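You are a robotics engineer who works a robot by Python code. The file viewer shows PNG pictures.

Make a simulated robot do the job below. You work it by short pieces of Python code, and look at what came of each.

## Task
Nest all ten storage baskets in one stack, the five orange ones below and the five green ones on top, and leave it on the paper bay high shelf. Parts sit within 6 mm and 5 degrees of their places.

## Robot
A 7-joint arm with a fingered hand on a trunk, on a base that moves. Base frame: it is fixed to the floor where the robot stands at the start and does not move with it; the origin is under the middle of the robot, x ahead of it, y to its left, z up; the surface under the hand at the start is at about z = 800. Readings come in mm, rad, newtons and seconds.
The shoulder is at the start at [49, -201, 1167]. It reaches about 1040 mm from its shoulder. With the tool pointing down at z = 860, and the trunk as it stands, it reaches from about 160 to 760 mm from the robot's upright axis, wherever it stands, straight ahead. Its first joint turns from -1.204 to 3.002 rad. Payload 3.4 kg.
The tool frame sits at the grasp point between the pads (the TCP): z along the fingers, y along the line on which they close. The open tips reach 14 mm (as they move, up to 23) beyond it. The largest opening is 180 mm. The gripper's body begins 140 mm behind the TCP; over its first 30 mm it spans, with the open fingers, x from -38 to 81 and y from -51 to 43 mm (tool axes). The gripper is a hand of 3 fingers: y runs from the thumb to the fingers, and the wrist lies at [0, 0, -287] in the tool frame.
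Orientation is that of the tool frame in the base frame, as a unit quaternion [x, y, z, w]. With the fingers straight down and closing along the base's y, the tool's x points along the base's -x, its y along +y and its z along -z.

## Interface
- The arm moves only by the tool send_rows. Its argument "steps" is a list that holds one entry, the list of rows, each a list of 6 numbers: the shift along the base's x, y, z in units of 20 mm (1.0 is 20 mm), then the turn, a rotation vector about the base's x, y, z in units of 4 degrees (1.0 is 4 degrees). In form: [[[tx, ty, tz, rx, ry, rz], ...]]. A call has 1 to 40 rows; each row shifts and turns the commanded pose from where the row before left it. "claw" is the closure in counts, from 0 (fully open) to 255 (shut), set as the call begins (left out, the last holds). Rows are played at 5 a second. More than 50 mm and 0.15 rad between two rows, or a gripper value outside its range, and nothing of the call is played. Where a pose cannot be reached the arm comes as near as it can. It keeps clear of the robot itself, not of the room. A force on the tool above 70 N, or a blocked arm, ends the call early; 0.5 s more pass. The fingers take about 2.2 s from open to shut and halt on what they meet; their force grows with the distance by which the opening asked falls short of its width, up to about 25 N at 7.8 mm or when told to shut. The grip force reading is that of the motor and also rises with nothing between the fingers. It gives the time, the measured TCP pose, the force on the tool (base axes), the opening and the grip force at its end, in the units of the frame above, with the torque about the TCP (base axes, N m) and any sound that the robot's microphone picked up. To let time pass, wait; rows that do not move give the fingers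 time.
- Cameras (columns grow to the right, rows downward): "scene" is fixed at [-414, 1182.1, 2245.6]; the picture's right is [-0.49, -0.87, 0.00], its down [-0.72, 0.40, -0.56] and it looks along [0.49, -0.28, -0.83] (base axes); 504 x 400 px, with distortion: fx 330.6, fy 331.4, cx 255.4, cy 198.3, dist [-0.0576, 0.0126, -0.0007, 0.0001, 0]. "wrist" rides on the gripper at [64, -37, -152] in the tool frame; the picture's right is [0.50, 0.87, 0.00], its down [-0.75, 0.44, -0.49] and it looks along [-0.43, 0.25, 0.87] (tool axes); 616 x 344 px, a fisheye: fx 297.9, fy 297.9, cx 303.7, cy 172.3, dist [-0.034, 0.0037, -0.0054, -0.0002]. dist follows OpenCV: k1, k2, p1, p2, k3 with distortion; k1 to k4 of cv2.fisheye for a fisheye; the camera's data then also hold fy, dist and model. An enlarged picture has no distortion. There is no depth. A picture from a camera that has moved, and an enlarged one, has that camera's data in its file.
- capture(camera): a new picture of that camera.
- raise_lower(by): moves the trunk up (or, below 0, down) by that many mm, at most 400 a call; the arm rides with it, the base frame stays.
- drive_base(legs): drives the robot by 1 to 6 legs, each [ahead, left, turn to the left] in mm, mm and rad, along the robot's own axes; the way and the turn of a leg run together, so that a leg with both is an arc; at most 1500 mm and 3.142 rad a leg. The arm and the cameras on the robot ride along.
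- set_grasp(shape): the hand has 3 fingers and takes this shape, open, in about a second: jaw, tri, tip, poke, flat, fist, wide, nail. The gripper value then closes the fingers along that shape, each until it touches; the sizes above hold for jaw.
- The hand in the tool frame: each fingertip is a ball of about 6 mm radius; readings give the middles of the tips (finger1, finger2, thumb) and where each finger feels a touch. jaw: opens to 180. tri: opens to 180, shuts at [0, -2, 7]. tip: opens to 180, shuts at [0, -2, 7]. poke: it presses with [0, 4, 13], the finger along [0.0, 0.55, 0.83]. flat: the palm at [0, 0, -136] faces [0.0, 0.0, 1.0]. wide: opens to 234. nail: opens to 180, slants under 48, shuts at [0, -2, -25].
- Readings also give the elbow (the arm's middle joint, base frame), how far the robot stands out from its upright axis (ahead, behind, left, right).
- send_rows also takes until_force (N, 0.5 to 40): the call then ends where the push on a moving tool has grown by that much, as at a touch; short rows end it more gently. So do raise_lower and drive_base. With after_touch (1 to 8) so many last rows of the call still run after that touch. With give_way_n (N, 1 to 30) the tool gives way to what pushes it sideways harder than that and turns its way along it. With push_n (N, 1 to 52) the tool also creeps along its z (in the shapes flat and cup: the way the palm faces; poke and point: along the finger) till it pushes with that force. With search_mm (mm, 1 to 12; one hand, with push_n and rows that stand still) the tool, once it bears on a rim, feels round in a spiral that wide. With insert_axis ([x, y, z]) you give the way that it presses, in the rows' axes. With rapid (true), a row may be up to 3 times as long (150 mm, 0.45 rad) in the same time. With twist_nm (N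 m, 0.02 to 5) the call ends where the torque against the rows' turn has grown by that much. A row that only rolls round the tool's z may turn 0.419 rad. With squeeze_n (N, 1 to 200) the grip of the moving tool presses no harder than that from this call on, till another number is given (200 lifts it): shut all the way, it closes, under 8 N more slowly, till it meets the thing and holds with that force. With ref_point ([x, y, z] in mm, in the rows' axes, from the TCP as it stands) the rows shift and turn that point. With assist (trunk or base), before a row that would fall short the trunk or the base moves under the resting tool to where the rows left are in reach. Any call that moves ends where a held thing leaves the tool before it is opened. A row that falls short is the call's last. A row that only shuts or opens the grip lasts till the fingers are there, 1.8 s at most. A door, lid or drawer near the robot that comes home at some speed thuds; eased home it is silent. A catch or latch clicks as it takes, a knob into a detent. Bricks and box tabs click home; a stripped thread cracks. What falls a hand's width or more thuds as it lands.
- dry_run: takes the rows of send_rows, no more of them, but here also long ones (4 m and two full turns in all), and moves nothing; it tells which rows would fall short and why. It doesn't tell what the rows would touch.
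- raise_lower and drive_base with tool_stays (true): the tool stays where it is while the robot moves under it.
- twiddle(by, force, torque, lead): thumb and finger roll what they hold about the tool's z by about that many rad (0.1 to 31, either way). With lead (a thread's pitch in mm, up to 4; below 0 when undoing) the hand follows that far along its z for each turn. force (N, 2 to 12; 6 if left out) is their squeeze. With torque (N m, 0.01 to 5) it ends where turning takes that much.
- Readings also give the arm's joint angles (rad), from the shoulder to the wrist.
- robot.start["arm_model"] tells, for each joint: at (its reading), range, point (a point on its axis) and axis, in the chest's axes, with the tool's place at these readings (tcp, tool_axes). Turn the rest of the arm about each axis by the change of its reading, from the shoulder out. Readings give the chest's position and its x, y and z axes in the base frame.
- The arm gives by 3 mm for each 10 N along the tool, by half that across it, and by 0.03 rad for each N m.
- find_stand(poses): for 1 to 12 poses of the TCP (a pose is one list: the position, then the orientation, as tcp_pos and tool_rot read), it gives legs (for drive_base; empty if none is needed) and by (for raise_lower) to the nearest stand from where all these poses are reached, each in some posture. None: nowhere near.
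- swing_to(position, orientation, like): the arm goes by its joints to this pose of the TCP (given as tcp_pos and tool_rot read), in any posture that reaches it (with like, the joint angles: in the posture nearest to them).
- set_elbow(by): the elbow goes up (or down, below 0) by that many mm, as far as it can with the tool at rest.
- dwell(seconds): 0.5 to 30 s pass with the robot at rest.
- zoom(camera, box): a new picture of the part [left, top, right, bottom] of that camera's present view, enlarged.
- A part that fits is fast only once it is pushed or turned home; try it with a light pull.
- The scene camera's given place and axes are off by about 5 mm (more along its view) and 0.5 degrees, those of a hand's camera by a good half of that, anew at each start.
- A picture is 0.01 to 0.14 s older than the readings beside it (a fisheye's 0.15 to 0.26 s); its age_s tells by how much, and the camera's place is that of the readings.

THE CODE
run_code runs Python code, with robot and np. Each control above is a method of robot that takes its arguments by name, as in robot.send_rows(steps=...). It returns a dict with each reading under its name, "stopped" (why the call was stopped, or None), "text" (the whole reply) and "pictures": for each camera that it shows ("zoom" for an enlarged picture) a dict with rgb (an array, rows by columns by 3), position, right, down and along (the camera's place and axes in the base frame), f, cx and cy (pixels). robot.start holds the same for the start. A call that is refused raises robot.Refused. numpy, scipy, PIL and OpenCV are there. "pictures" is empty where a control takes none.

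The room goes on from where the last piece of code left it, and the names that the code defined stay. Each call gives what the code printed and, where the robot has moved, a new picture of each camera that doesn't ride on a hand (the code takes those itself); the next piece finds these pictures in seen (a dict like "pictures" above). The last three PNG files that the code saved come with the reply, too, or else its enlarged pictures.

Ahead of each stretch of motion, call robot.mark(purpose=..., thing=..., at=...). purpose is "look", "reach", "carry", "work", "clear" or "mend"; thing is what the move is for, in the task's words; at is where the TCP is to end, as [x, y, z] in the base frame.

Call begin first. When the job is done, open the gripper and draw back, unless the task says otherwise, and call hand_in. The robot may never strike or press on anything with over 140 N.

Request:
begin()

```text
The code runs in /workdir/runs/start0.
t: 0.0
tcp_pos: [435.8, -96.7, 1124.5]
tool_rot: [0.0, 1.0, 0.001, -0.001]
force: [0.1, -0.4, -0.2]
wrist_torque: [-0.01, -0.03, 0.01]
finger_gap: 180.1
grasp_force: 0.0
shape: jaw
fingertips: [[83.3, 47.4, 7.7], [-83.5, 47.9, 7.3], [-0.4, -95.8, 7.0]]
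joint angles: [1.901, 0.635, -1.21, 1.78, -1.26, 2.011, 2.819]
elbow: [364.4, -406.4, 1252.8]
trunk travel left (down, up): [-275.0, 267.0]
robot x, y, heading: [3.2, -0.2, 0.004]
stands out: [549.0, 255.0, 237.0, 490.0]
chest position: [33.1, -5.2, 1168.3]
chest axes: [[0.9951, 0.0004, -0.0992], [0.0, 1.0, 0.0037], [0.0992, -0.0037, 0.9951]]
at 0 s; pictures: scene
```

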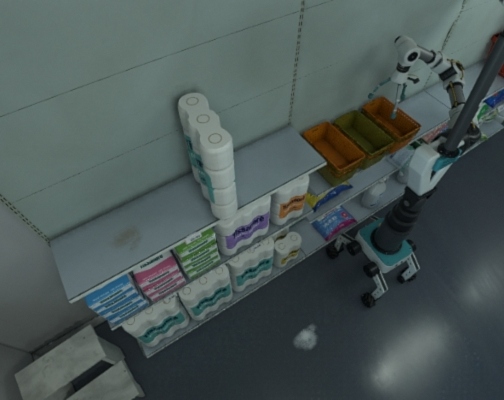

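```python
from PIL import Image
import json
print({k:(v if k!='pictures' else list(v)) for k,v in robot.start.items()})
def save(p,name,s=1):
    im=Image.fromarray(p['rgb'])
    if s!=1: im=im.resize((int(im.width*s),int(im.height*s)),Image.LANCZOS)
    im.save(name)
r=robot.capture(camera='wrist'); w0=r['pictures']['wrist']; save(w0,'w0.png',2)
print({k:v for k,v in w0.items() if k!='rgb'})
r=robot.zoom(camera='scene',box=[290,80,440,200]); z0=r['pictures']['zoom']; save(z0,'z0.png')
print({k:v for k,v in z0.items() if k!='rgb'}, z0['rgb'].shape)
r=robot.capture(camera='scene'); s0=r['pictures']['scene']; save(s0,'s0.png',3)
print({k:v for k,v in s0.items() if k!='rgb'})
```

```text
{'stopped': None, 'text': 't: 0.0\ntcp_pos: [435.8, -96.7, 1124.5]\ntool_rot: [0.0, 1.0, 0.001, -0.001]\nforce: [0.1, -0.4, -0.2]\nwrist_torque: [-0.01, -0.03, 0.01]\nfinger_gap: 180.1\ngrasp_force: 0.0\nshape: jaw\nfingertips: [[83.3, 47.4, 7.7], [-83.5, 47.9, 7.3], [-0.4, -95.8, 7.0]]\njoint angles: [1.901, 0.635, -1.21, 1.78, -1.26, 2.011, 2.819]\nelbow: [364.4, -406.4, 1252.8]\ntrunk travel left (down, up): [-275.0, 267.0]\nrobot x, y, heading: [3.2, -0.2, 0.004]\nstands out: [549.0, 255.0, 237.0, 490.0]\nchest position: [33.1, -5.2, 1168.3]\nchest axes: [[0.9951, 0.0004, -0.0992], [0.0, 1.0, 0.0037], [0.0992, -0.0037, 0.9951]]', 't': 0.0, 'tcp_pos': [435.8, -96.7, 1124.5], 'tool_rot': [0.0, 1.0, 0.001, -0.001], 'force': [0.1, -0.4, -0.2], 'wrist_torque': [-0.01, -0.03, 0.01], 'finger_gap': 180.1, 'grasp_force': 0.0, 'shape': 'jaw', 'fingertips': [[83.3, 47.4, 7.7], [-83.5, 47.9, 7.3], [-0.4, -95.8, 7.0]], 'joint angles': [1.901, 0.635, -1.21, 1.78, -1.26, 2.011, 2.819], 'elbow': [364.4, -406.4, 1252.8], 'trunk travel left (down, up)': [-275.0, 267.0], 'robot x, y, heading': [3.2, -0.2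, 0.004], 'stands out': [549.0, 255.0, 237.0, 490.0], 'chest position': [33.1, -5.2, 1168.3], 'chest axes': [[0.9951, 0.0004, -0.0992], [0.0, 1.0, 0.0037], [0.0992, -0.0037, 0.9951]], 'pictures': ['scene', 'wrist'], 'arm_model': {'at': [1.89997, 0.63565, -1.20916, 1.77954, -1.2603, 2.01027, 2.81836], 'range': [[-1.15192, 2.96706], [-0.40143, 2.56563], [-2.56563, 2.56563], [0.03491, 2.51327], [-2.86234, 2.86234], [-2.00713, 2.00713], [-3.00197, 3.00197]], 'point': [[15.8, -121.8, 0.8], [15.8, -196.7, 1.0], [103.6, -265.1, 31.6], [321.5, -400.7, 119.4], [375.8, -316.4, 182.0], [372.0, -87.4, 283.4], [377.6, -87.8, 228.7]], 'axis': [[-0.0004, -1.0, 0.0037], [0.3265, -0.0036, -0.9452], [0.7604, -0.593, 0.2649], [-0.504, -0.2816, 0.8165], [0.2432, 0.8609, 0.447], [-0.9431, 0.3176, -0.0985], [0.1018, -0.0064, -0.9948]], 'slides': [False, False, False, False, False, False, False], 'tcp': [401.2, -89.3, -2.3], 'tool_axes': [[-0.9948, -0.0001, -0.1018], [0.0006, 1.0, -0.0064], [0.1018, -0.0064, -0.9948]]}}
{'position': array([ 373. , -134.6, 1275.7]), 'right': array([-0.4996,  0.8662,  0.0011]), 'down': array([0.7549, 0.4348, 0.4911]), 'along': array([ 0.4249,  0.2462, -0.8711]), 'f': 297.9, 'cx': 303.7, 'cy': 172.3, 'fy': 297.9, 'dist': array([-0.034 ,  0.0037, -0.0054, -0.0002]), 'model': 'fisheye', 'age_s': 0.184}
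{'position': array([-414. , 1182.1, 2245.6]), 'right': array([-0.4892, -0.8722,  0.    ]), 'down': array([-0.7208,  0.4043, -0.563 ]), 'along': array([ 0.491 , -0.2754, -0.8265]), 'f': 1067.2, 'cx': -109.0, 'cy': 389.6, 'age_s': 0.099} (396, 504, 3)
{'position': array([-414. , 1182.1, 2245.6]), 'right': array([-0.4892, -0.8722,  0.    ]), 'down': array([-0.7208,  0.4043, -0.563 ]), 'along': array([ 0.491 , -0.2754, -0.8265]), 'f': 330.6, 'cx': 255.4, 'cy': 198.3, 'fy': 331.4, 'dist': array([-0.0576,  0.0126, -0.0007,  0.0001,  0.    ]), 'model': 'radial', 'age_s': 0.099}
at 0 s; pictures: w0.png, z0.png, s0.png
```

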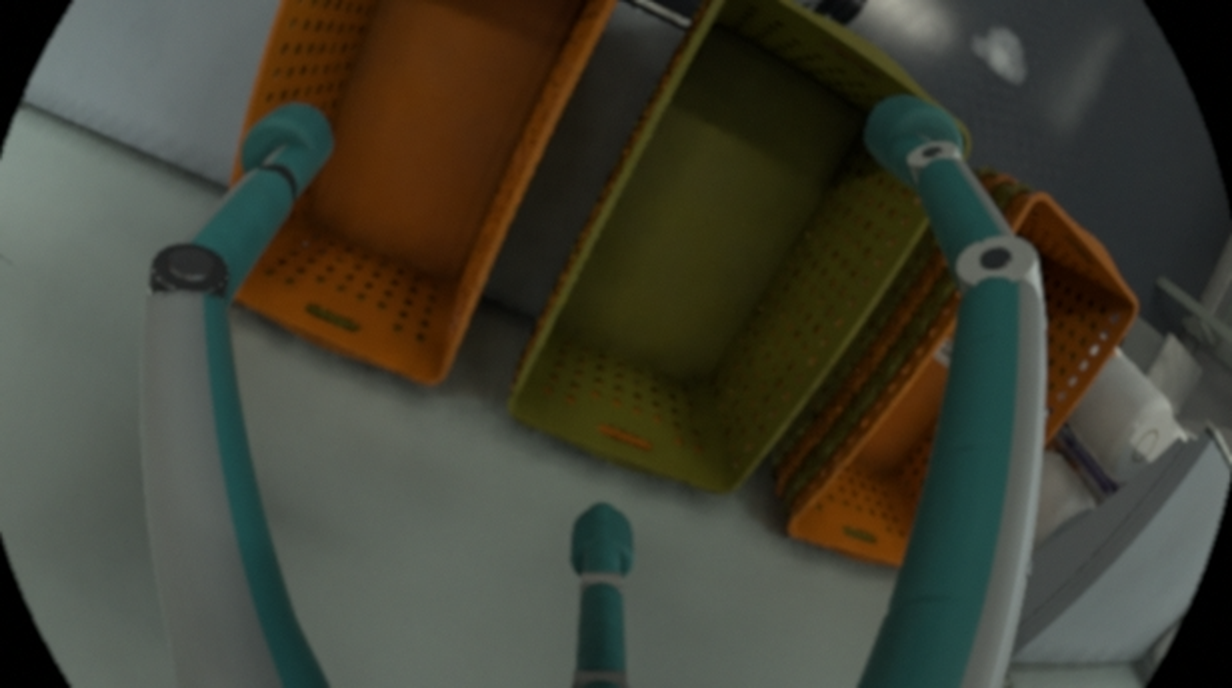

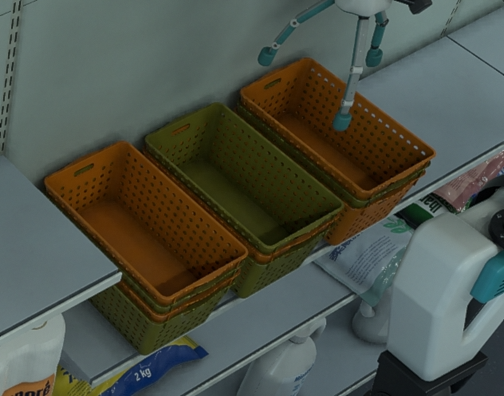

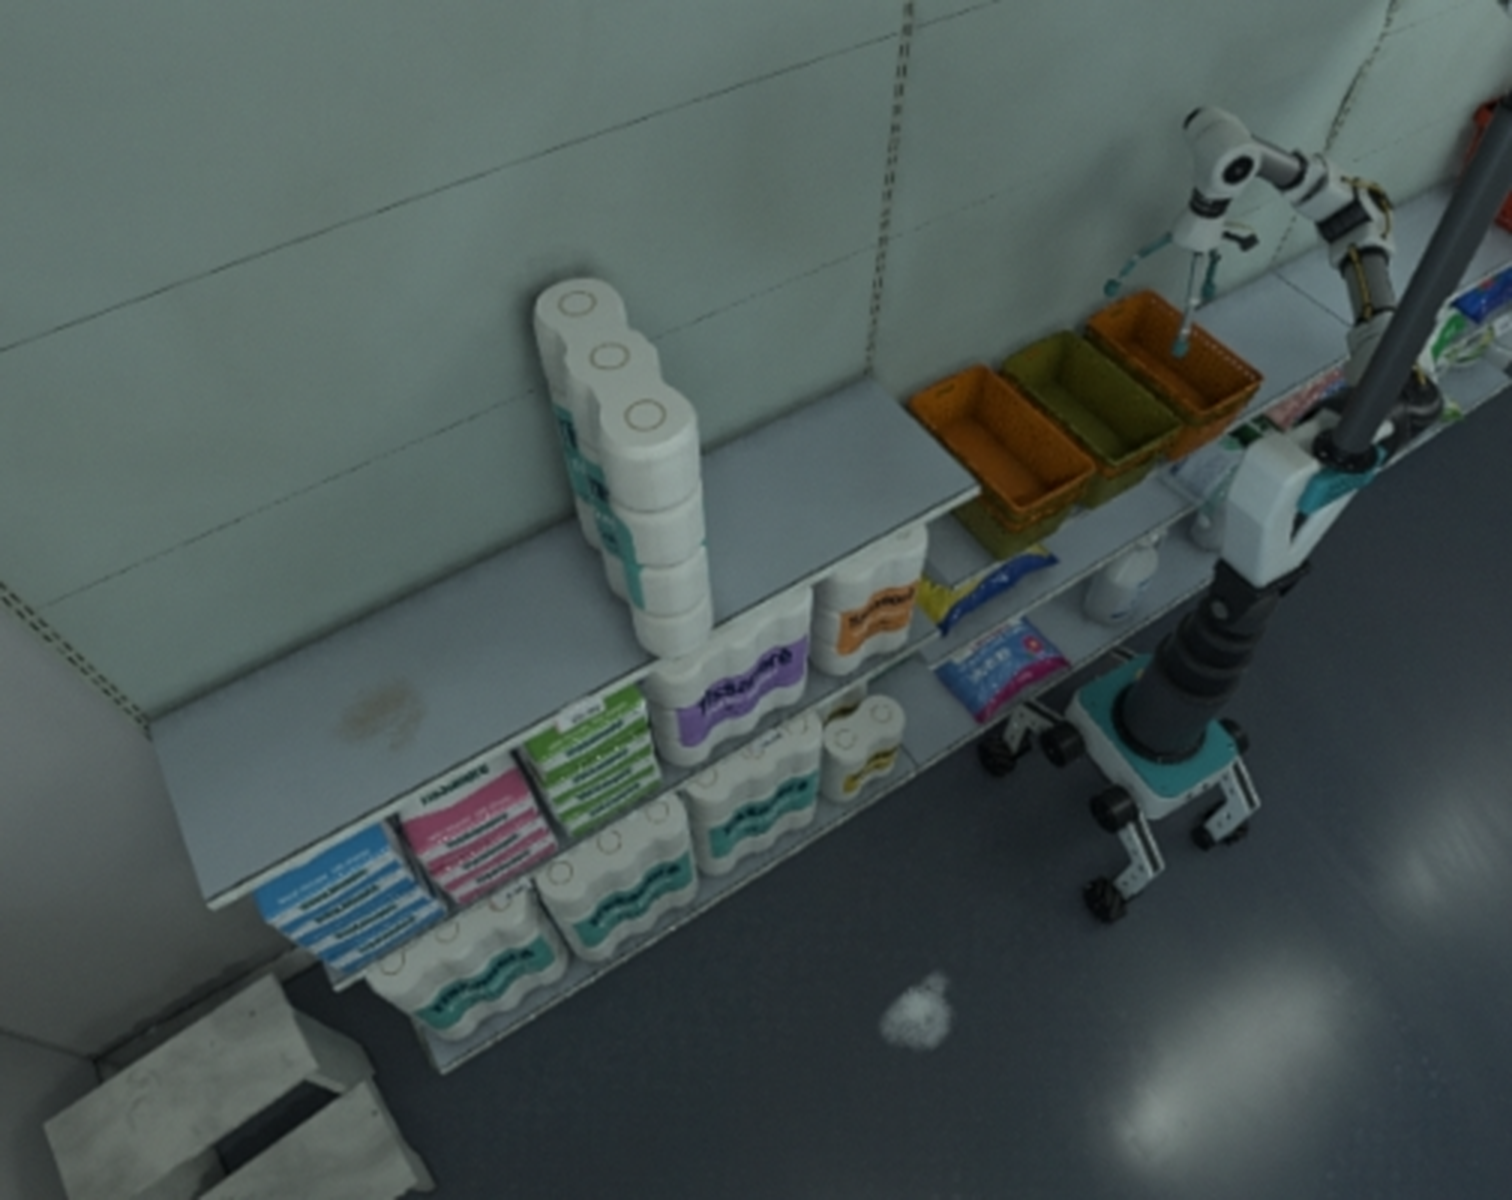

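```python
r=robot.zoom(camera='scene',box=[298,115,378,190]); z1=r['pictures']['zoom']; save(z1,'z1.png',2.5)
r=robot.zoom(camera='scene',box=[350,90,430,165]); z2=r['pictures']['zoom']; save(z2,'z2.png',2.5)
r=robot.zoom(camera='scene',box=[170,80,340,240]); z3=r['pictures']['zoom']; save(z3,'z3.png',2.5)
for z in (z1,z2,z3): print({k:v for k,v in z.items() if k!='rgb'}, z['rgb'].shape)
```

```text
{'position': array([-414. , 1182.1, 2245.6]), 'right': array([-0.4892, -0.8722,  0.    ]), 'down': array([-0.7208,  0.4043, -0.563 ]), 'along': array([ 0.491 , -0.2754, -0.8265]), 'f': 1727.6, 'cx': -183.3, 'cy': 438.8, 'age_s': 0.099} (396, 504, 3)
{'position': array([-414. , 1182.1, 2245.6]), 'right': array([-0.4892, -0.8722,  0.    ]), 'down': array([-0.7208,  0.4043, -0.563 ]), 'along': array([ 0.491 , -0.2754, -0.8265]), 'f': 1702.5, 'cx': -451.9, 'cy': 567.5, 'age_s': 0.099} (396, 504, 3)
{'position': array([-414. , 1182.1, 2245.6]), 'right': array([-0.4892, -0.8722,  0.    ]), 'down': array([-0.7208,  0.4043, -0.563 ]), 'along': array([ 0.491 , -0.2754, -0.8265]), 'f': 812.3, 'cx': 252.9, 'cy': 292.8, 'age_s': 0.099} (396, 504, 3)
at 0 s; pictures: z1.png, z2.png, z3.png
```

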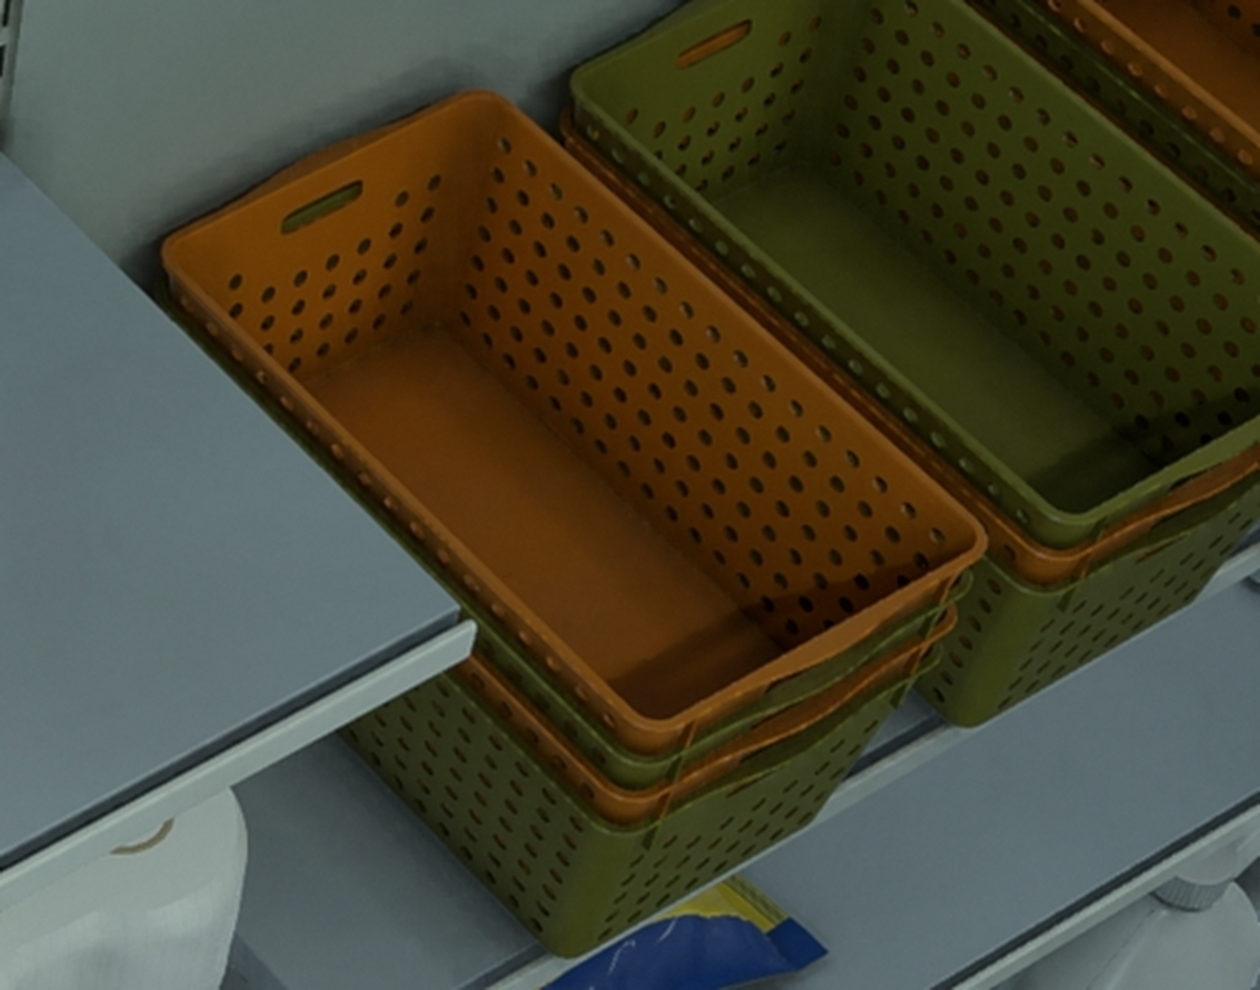

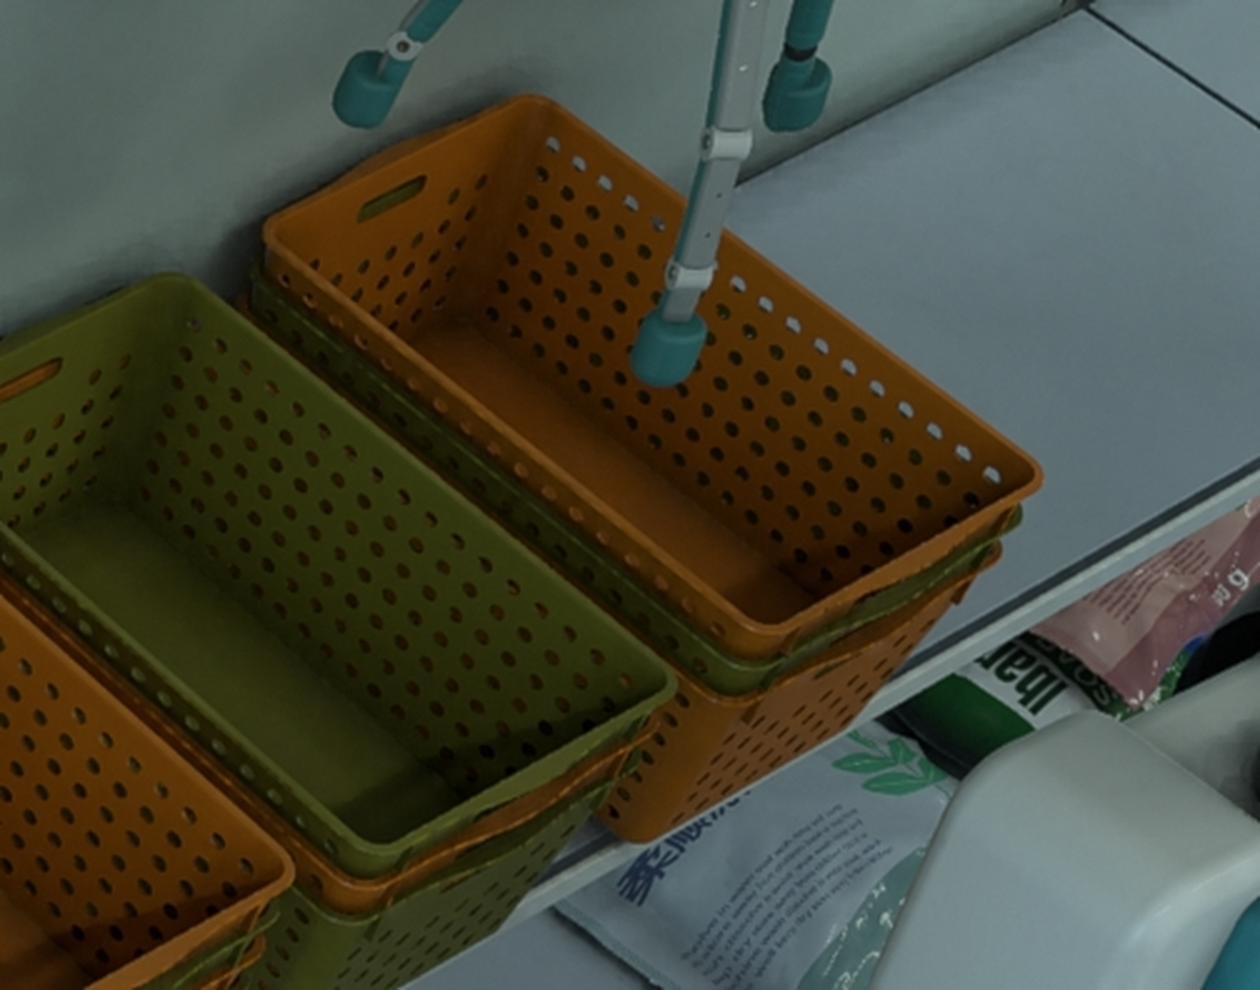

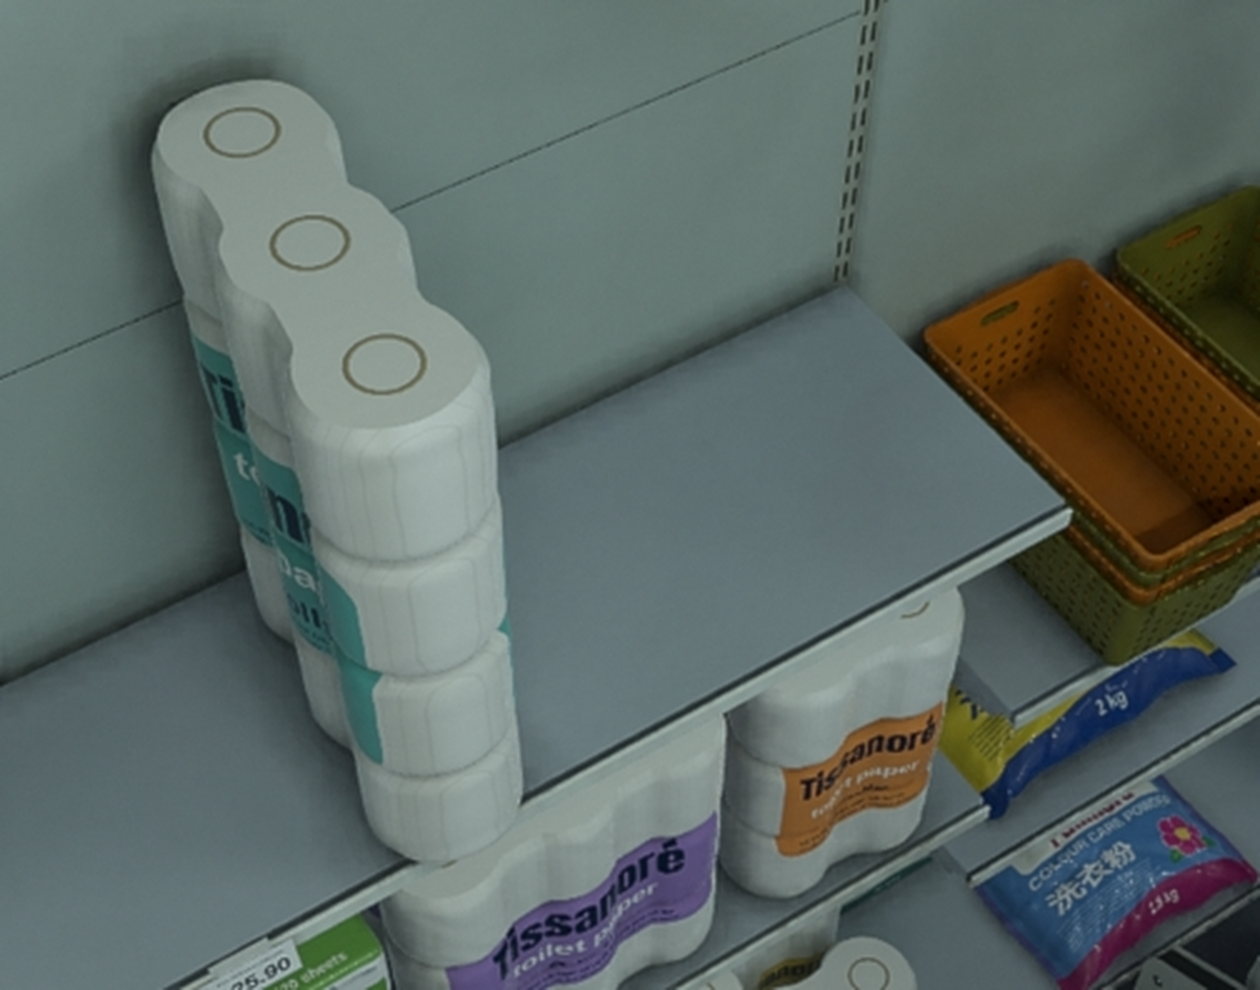

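```python
import cv2
from scipy.spatial.transform import Rotation as R
from scipy.optimize import least_squares
np.set_printoptions(precision=1,suppress=True)
def camR(p):
    M=np.array([p['right'],p['down'],p['along']],float)
    U,_,Vt=np.linalg.svd(M); return U@Vt
def proj(p,X):
    X=np.atleast_2d(np.array(X,float)); c=(X-p['position'])@camR(p).T
    f=p['f']; fy=p.get('fy',f); m=p.get('model')
    if m=='fisheye':
        rr=np.hypot(c[:,0],c[:,1]); th=np.arctan2(rr,c[:,2]); k=p['dist']
        td=th*(1+k[0]*th**2+k[1]*th**4+k[2]*th**6+k[3]*th**8)
        x=c[:,0]/np.maximum(rr,1e-9)*td; y=c[:,1]/np.maximum(rr,1e-9)*td
    else:
        x=c[:,0]/c[:,2]; y=c[:,1]/c[:,2]
        if m=='radial':
            k1,k2,p1,p2,k3=p['dist']; r2=x*x+y*y; g=1+k1*r2+k2*r2**2+k3*r2**3
            x,y=x*g+2*p1*x*y+p2*(r2+2*x*x), y*g+p1*(r2+2*y*y)+2*p2*x*y
    return np.c_[f*x+p['cx'],fy*y+p['cy']]
def ray(p,u,v,s=1):
    u=(u+.5)/s-.5; v=(v+.5)/s-.5
    f=p['f']; fy=p.get('fy',f); m=p.get('model')
    x=(u-p['cx'])/f; y=(v-p['cy'])/fy
    if m=='fisheye':
        td=np.hypot(x,y); th=td; k=p['dist']
        for _ in range(30): th=td/(1+k[0]*th**2+k[1]*th**4+k[2]*th**6+k[3]*th**8)
        d=np.array([x/td*np.sin(th),y/td*np.sin(th),np.cos(th)])
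    elif m=='radial':
        K=np.array([[f,0,p['cx']],[0,fy,p['cy']],[0,0,1]])
        x,y=cv2.undistortPoints(np.array([[[u,v]]],float),K,np.array(p['dist']))[0,0]; d=np.array([x,y,1])
    else: d=np.array([x,y,1])
    d=d@camR(p); return np.array(p['position'],float),d/np.linalg.norm(d)
def onp(r,ax,val):
    o,d=r; return o+d*(val-o[ax])/d[ax]
def tri(*rs):
    A=np.zeros((3,3));b=np.zeros(3)
    for o,d in rs: P=np.eye(3)-np.outer(d,d);A+=P;b+=P@o
    X=np.linalg.solve(A,b); return X,[round(float(np.linalg.norm(np.cross(X-o,d))),1) for o,d in rs]
print('C back-left',tri(ray(z2,265,225,2.5),ray(w0,438,382,2)))
print('C back-right',tri(ray(z2,535,95,2.5),ray(w0,236,298,2)))
print('B back-left',tri(ray(z1,572,78,2.5),ray(w0,728,490,2)))
print('B back-right',tri(ray(z2,175,272,2.5),ray(w0,510,412,2)))
print('A back-right',tri(ray(z1,485,92,2.5),ray(w0,790,532,2)))
print('A front-right',tri(ray(z1,986,540,2.5),ray(w0,1040,194,2)))
print('A front-left',tri(ray(z1,655,728,2.5),ray(w0,1138,305,2)))
print('B front-left',tri(ray(z1,1072,528,2.5),ray(w0,968,132,2)))
print('high front corner',tri(ray(z1,470,622,2.5),ray(w0,1212,428,2)))
for n,(u,v) in dict(lowback1=(740,187),lowback2=(1085,8),lowfront=(1255,475),lowfront2=(880,700)).items(): print(n,onp(ray(z2,u,v,2.5),2,800))
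print('low front left',onp(ray(z3,1015,720,2.5),2,800))
r=robot.zoom(camera='scene',box=[360,30,445,125]); z4=r['pictures']['zoom']; save(z4,'z4.png',2.5)
r=robot.zoom(camera='wrist',box=[350,60,616,344]); z5=r['pictures']['zoom']; save(z5,'z5.png',2)
r=robot.zoom(camera='wrist',box=[100,0,400,260]); z6=r['pictures']['zoom']; save(z6,'z6.png',2)
```

```text
C back-left (array([ 618.7, -127. ,  946.9]), [2.3, 2.3])
C back-right (array([ 620.6, -282.6,  960.5]), [0.3, 0.3])
B back-left (array([600. , 101.7, 949.3]), [3.1, 3.1])
B back-right (array([616. , -73. , 945.1]), [1.7, 1.7])
A back-right (array([595.7, 157.6, 972.7]), [0.8, 0.8])
A front-right (array([290.9, 136.5, 974.4]), [4.6, 4.6])
A front-left (array([277.7, 307.7, 974.3]), [5.2, 5.2])
B front-left (array([293. ,  79.7, 947.9]), [5.7, 5.7])
high front corner (array([ 296.7,  401.3, 1069.1]), [5.0, 5.0])
lowback1 [ 642.6 -507.6  800. ]
lowback2 [ 660.6 -768.3  800. ]
lowfront [ 362.8 -576.9  800. ]
lowfront2 [ 341.  -311.2  800. ]
low front left [294.8 405.7 800. ]
at 0 s; pictures: z4.png, z5.png, z6.png
```

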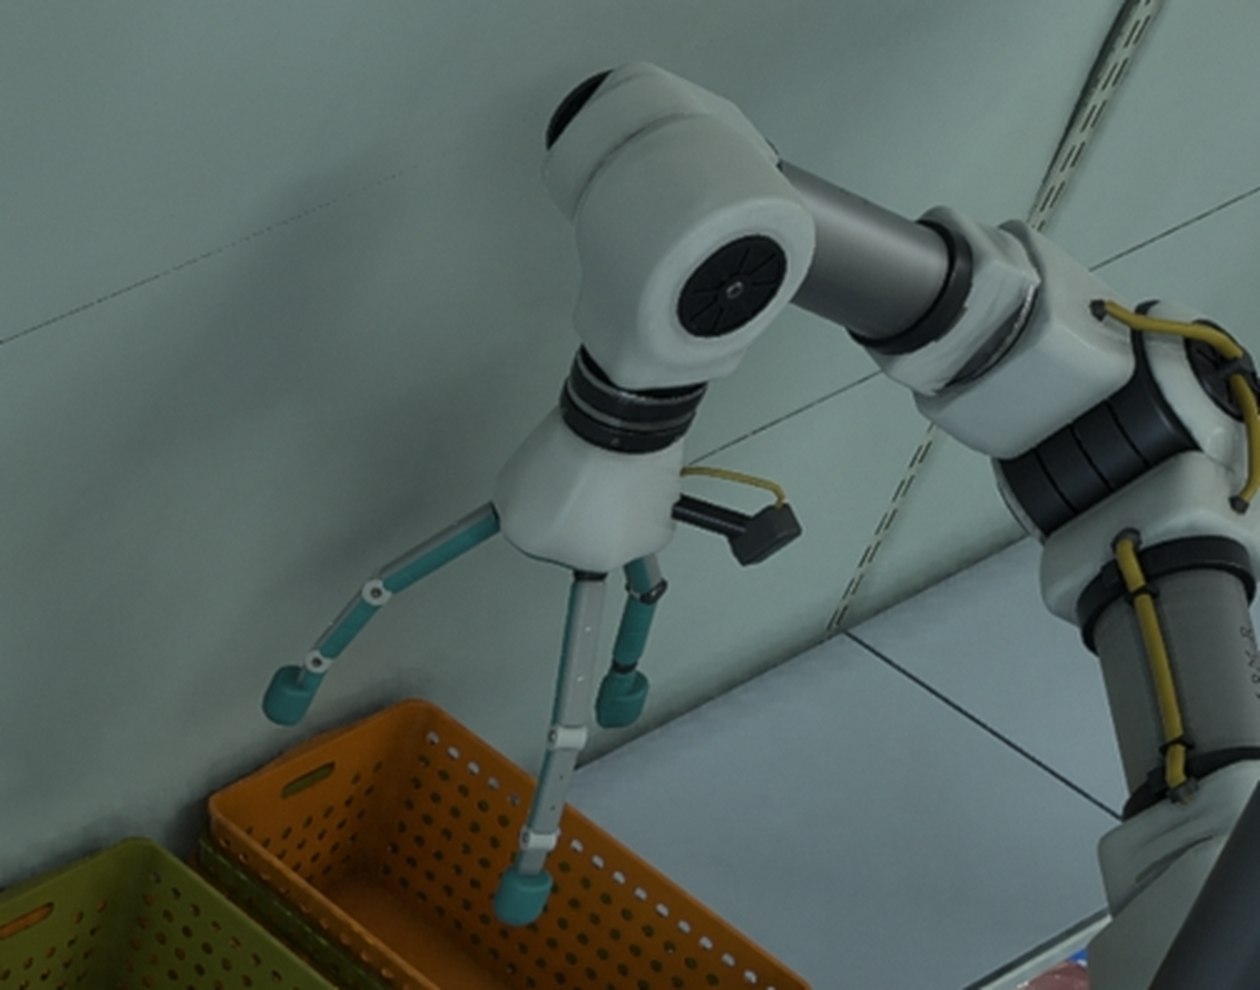

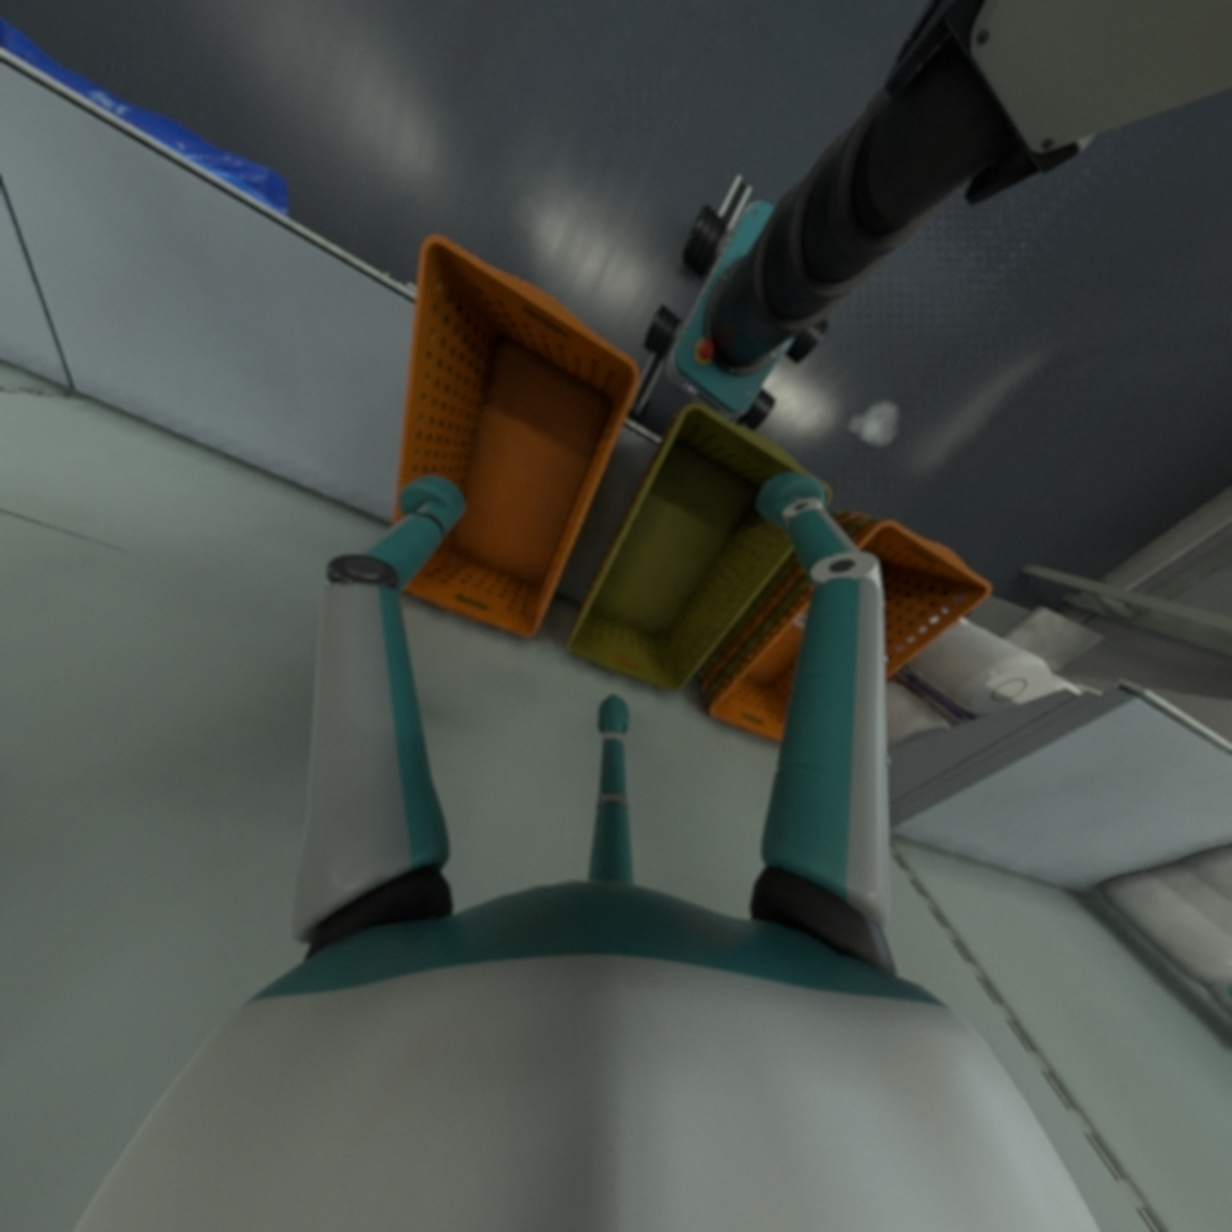

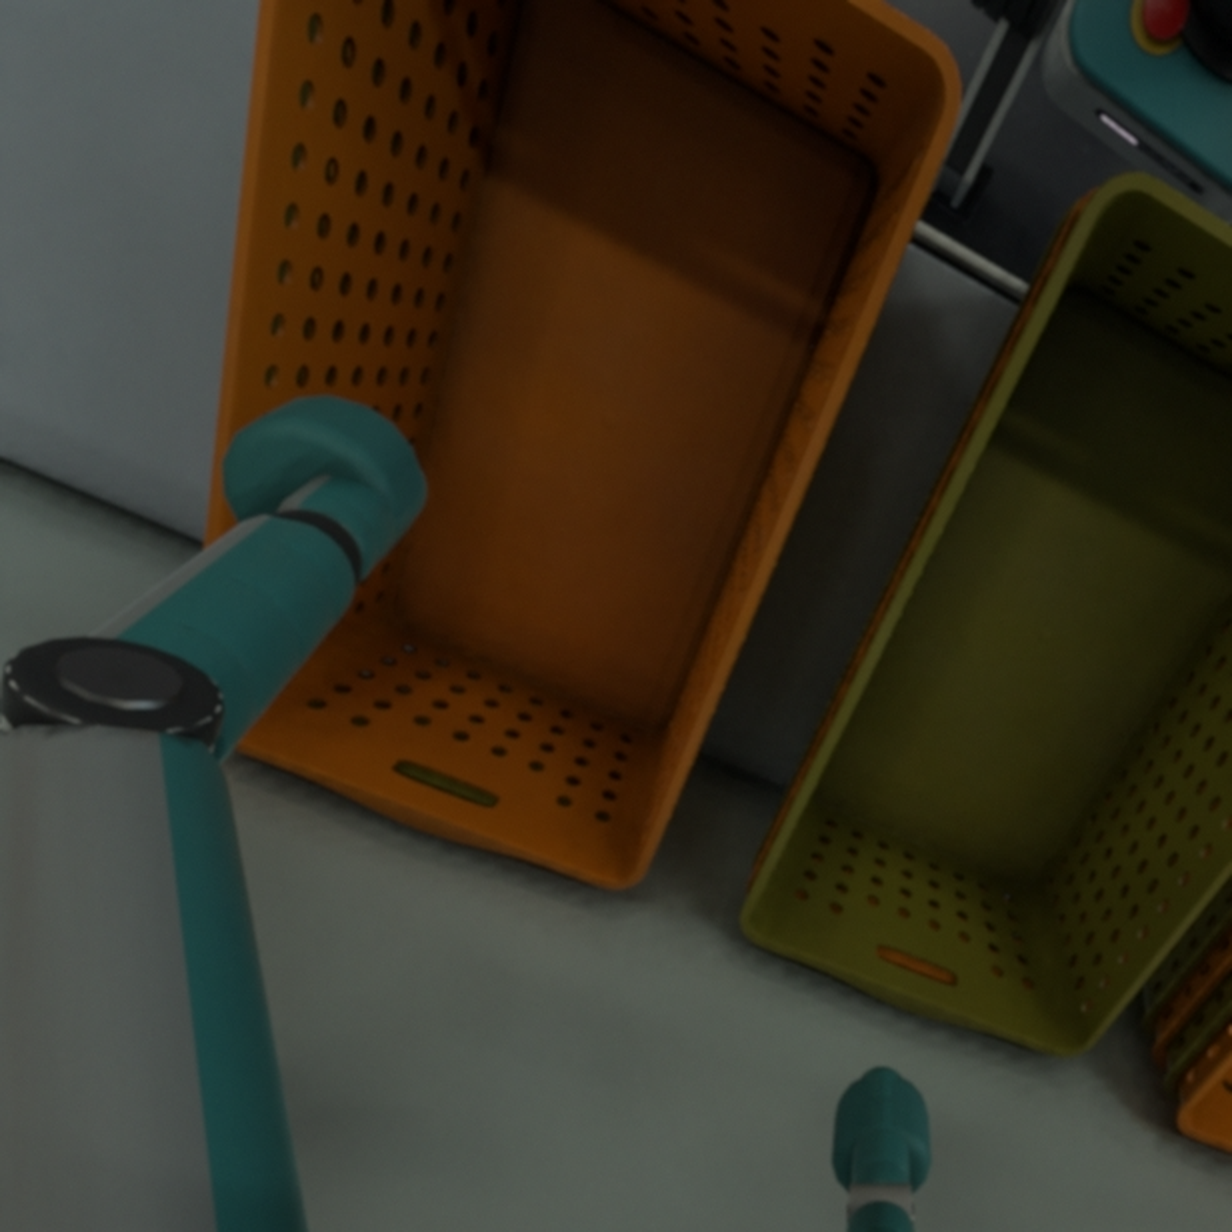

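```python
for z in (z4,z5,z6): print({k:v for k,v in z.items() if k!='rgb'}, z['rgb'].shape)
from PIL import ImageDraw
def bright(p,g=0.65):
    return (255*(p['rgb']/255.)**g).astype(np.uint8)
def show(p,name,s=2,curves=(),pts=(),crop=None,g=0.7):
    im=Image.fromarray(bright(p,g)); im=im.resize((int(im.width*s),int(im.height*s)),Image.BICUBIC); d=ImageDraw.Draw(im)
    for c in curves:
        uv=(proj(p,c)+.5)*s-.5; d.line([tuple(a) for a in uv],fill=(255,0,255),width=1)
    for X in pts:
        u,v=(proj(p,X)[0]+.5)*s-.5; d.ellipse([u-3,v-3,u+3,v+3],outline=(255,0,0))
    if crop: im=im.crop(crop)
    im.save(name)
def T_of(r): return np.array(r['tcp_pos'],float),R.from_quat(r['tool_rot']).as_matrix()
p0,R0=T_of(robot.start)
tips=[p0+R0@np.array(t) for t in robot.start['fingertips']]
def ball(p,X,rad=6):
    d=X-p['position'];d/=np.linalg.norm(d);a=np.cross(d,[0.3,0.2,1]);a/=np.linalg.norm(a);b=np.cross(d,a)
    t=np.linspace(0,2*np.pi,30)[:,None]; return X+rad*(a*np.cos(t)+b*np.sin(t))
show(z4,'a.png',2.5,curves=[ball(z4,t) for t in tips])
show(w0,'b.png',2,curves=[ball(w0,t) for t in tips])
r=robot.zoom(camera='wrist',box=[200,0,420,220]); z7=r['pictures']['zoom']; show(z7,'c.png',2,curves=[ball(z7,t) for t in tips]); print({k:v for k,v in z7.items() if k!='rgb'})
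```

```text
{'position': array([-414. , 1182.1, 2245.6]), 'right': array([-0.5, -0.9,  0. ]), 'down': array([-0.7,  0.4, -0.6]), 'along': array([ 0.5, -0.3, -0.8]), 'f': 1317.7, 'cx': -347.7, 'cy': 689.3, 'age_s': 0.099} (396, 504, 3)
{'position': array([ 373. , -134.6, 1275.7]), 'right': array([-0.5,  0.9,  0. ]), 'down': array([0.8, 0.4, 0.5]), 'along': array([ 0.4,  0.2, -0.9]), 'f': 143.6, 'cx': 307.8, 'cy': 307.8, 'age_s': 0.184} (616, 616, 3)
{'position': array([ 373. , -134.6, 1275.7]), 'right': array([-0.5,  0.9,  0. ]), 'down': array([0.8, 0.4, 0.5]), 'along': array([ 0.4,  0.2, -0.9]), 'f': 440.6, 'cx': 444.5, 'cy': 413.1, 'age_s': 0.184} (616, 616, 3)
{'position': array([ 373. , -134.6, 1275.7]), 'right': array([-0.5,  0.9,  0. ]), 'down': array([0.8, 0.4, 0.5]), 'along': array([ 0.4,  0.2, -0.9]), 'f': 682.4, 'cx': 287.9, 'cy': 492.1, 'age_s': 0.184}
at 0 s; pictures: a.png, b.png, c.png
```

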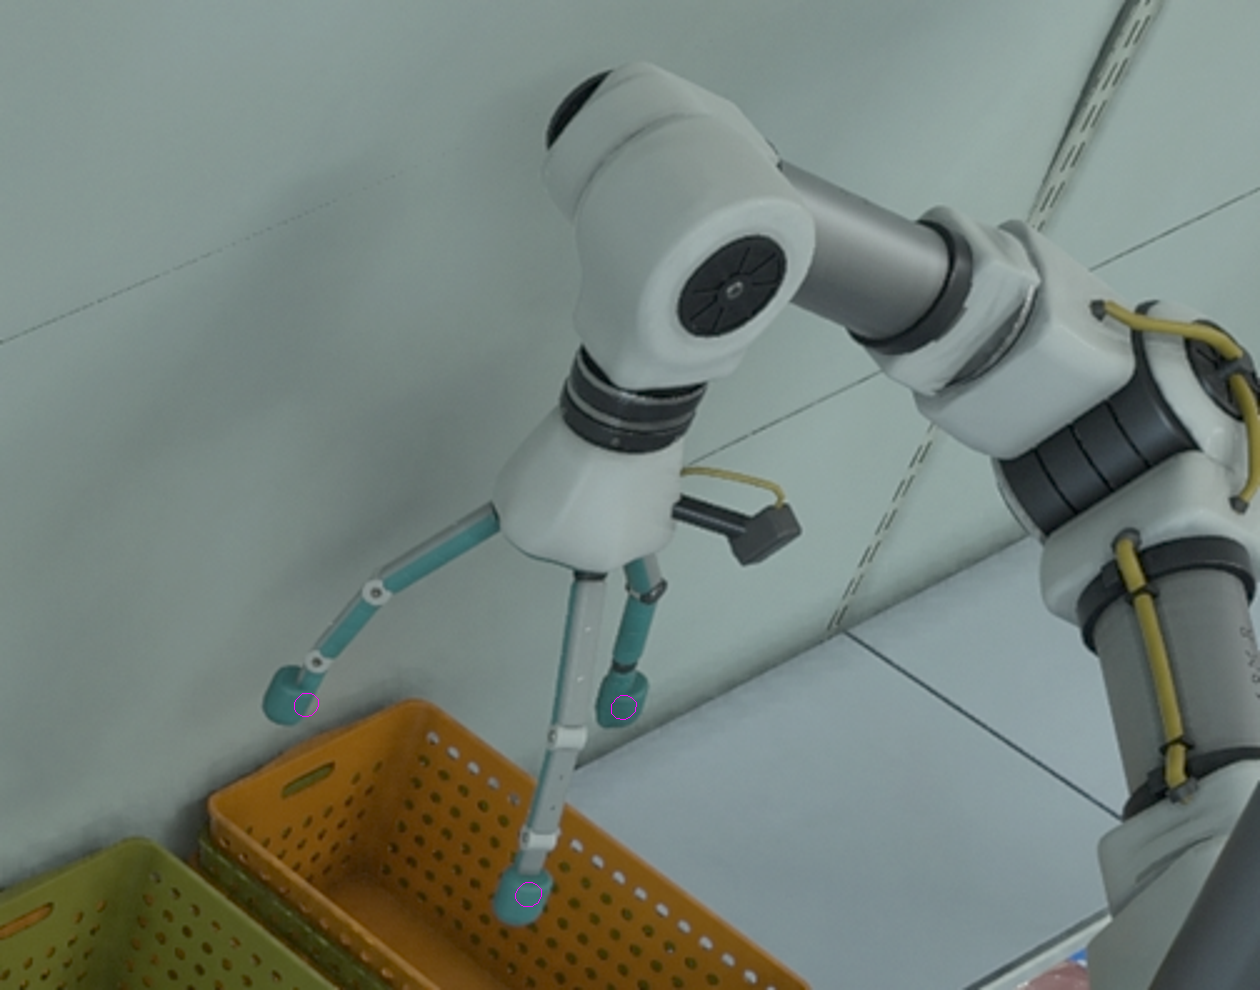

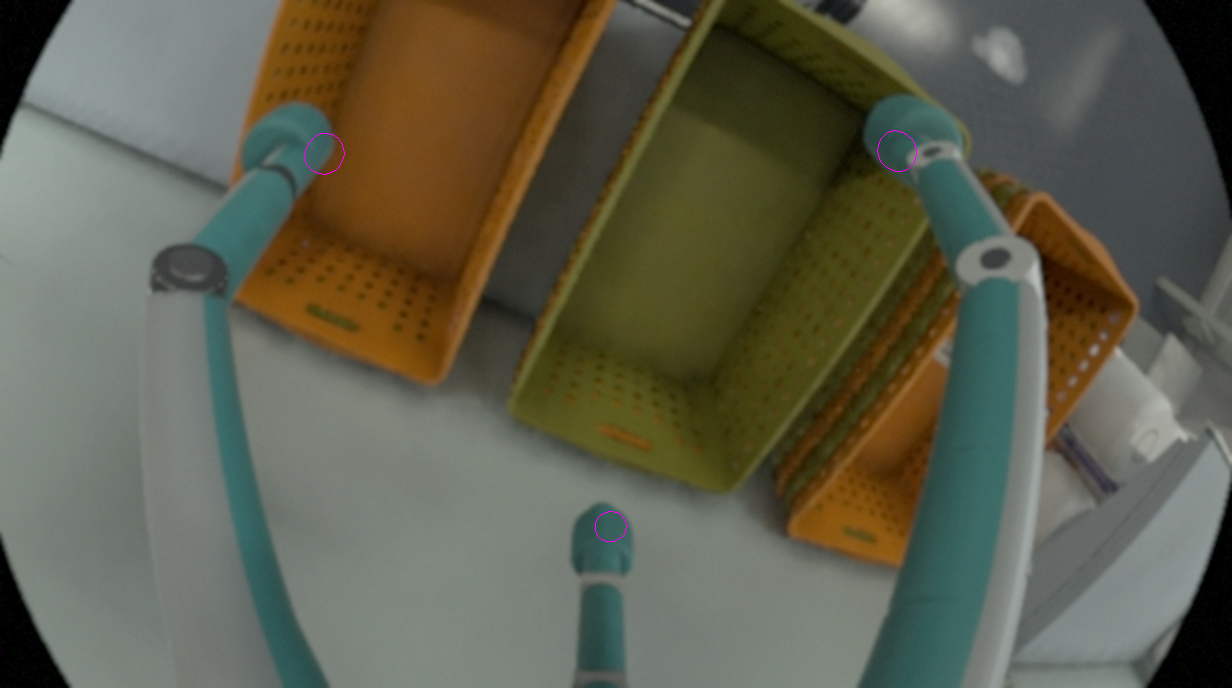

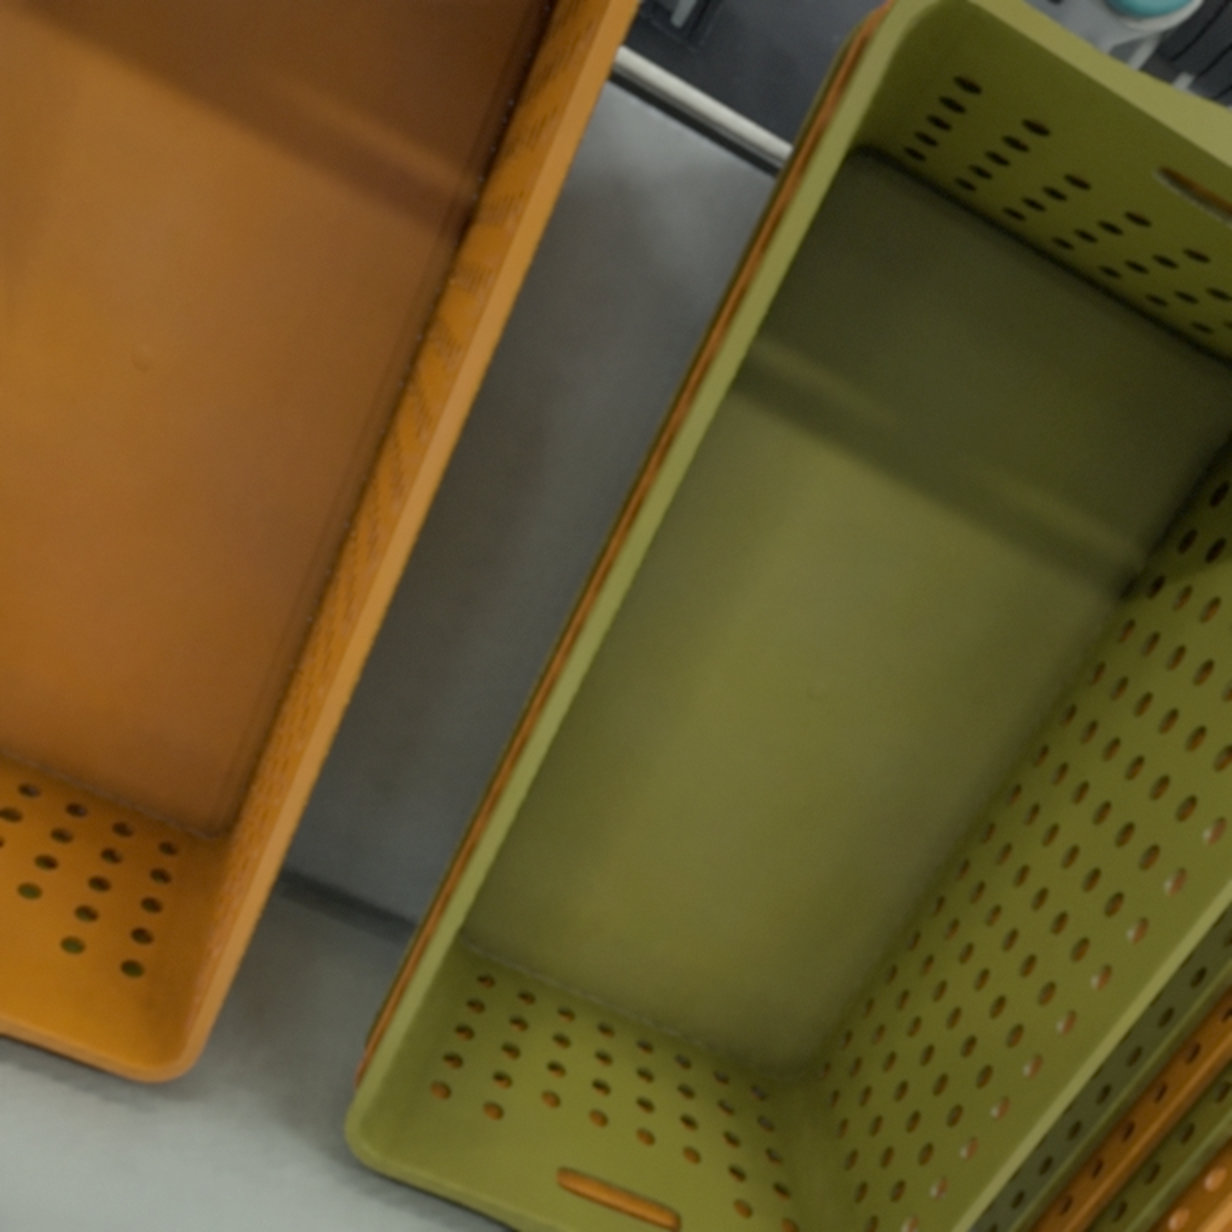

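```python
def zoom(cam,box): return robot.zoom(camera=cam,box=box)['pictures']['zoom']
z8=zoom('wrist',[90,0,330,100]); show(z8,'a.png',2); print({k:v for k,v in z8.items() if k!='rgb'},z8['rgb'].shape)
z9=zoom('wrist',[340,20,590,290]); show(z9,'b.png',2); print({k:v for k,v in z9.items() if k!='rgb'},z9['rgb'].shape)
z10=zoom('scene',[328,105,398,172]); show(z10,'c.png',2.5); print({k:v for k,v in z10.items() if k!='rgb'},z10['rgb'].shape)
```

```text
{'position': array([ 373. , -134.6, 1275.7]), 'right': array([-0.5,  0.9,  0. ]), 'down': array([0.8, 0.4, 0.5]), 'along': array([ 0.4,  0.2, -0.9]), 'f': 515.9, 'cx': 563.6, 'cy': 599.3, 'age_s': 0.184} (616, 616, 3)
{'position': array([ 373. , -134.6, 1275.7]), 'right': array([-0.5,  0.9,  0. ]), 'down': array([0.8, 0.4, 0.5]), 'along': array([ 0.4,  0.2, -0.9]), 'f': 214.8, 'cx': 155.3, 'cy': 460.3, 'age_s': 0.184} (616, 616, 3)
{'position': array([-414. , 1182.1, 2245.6]), 'right': array([-0.5, -0.9,  0. ]), 'down': array([-0.7,  0.4, -0.6]), 'along': array([ 0.5, -0.3, -0.8]), 'f': 1920.9, 'cx': -379.7, 'cy': 548.2, 'age_s': 0.099} (396, 504, 3)
at 0 s; pictures: a.png, b.png, c.png
```

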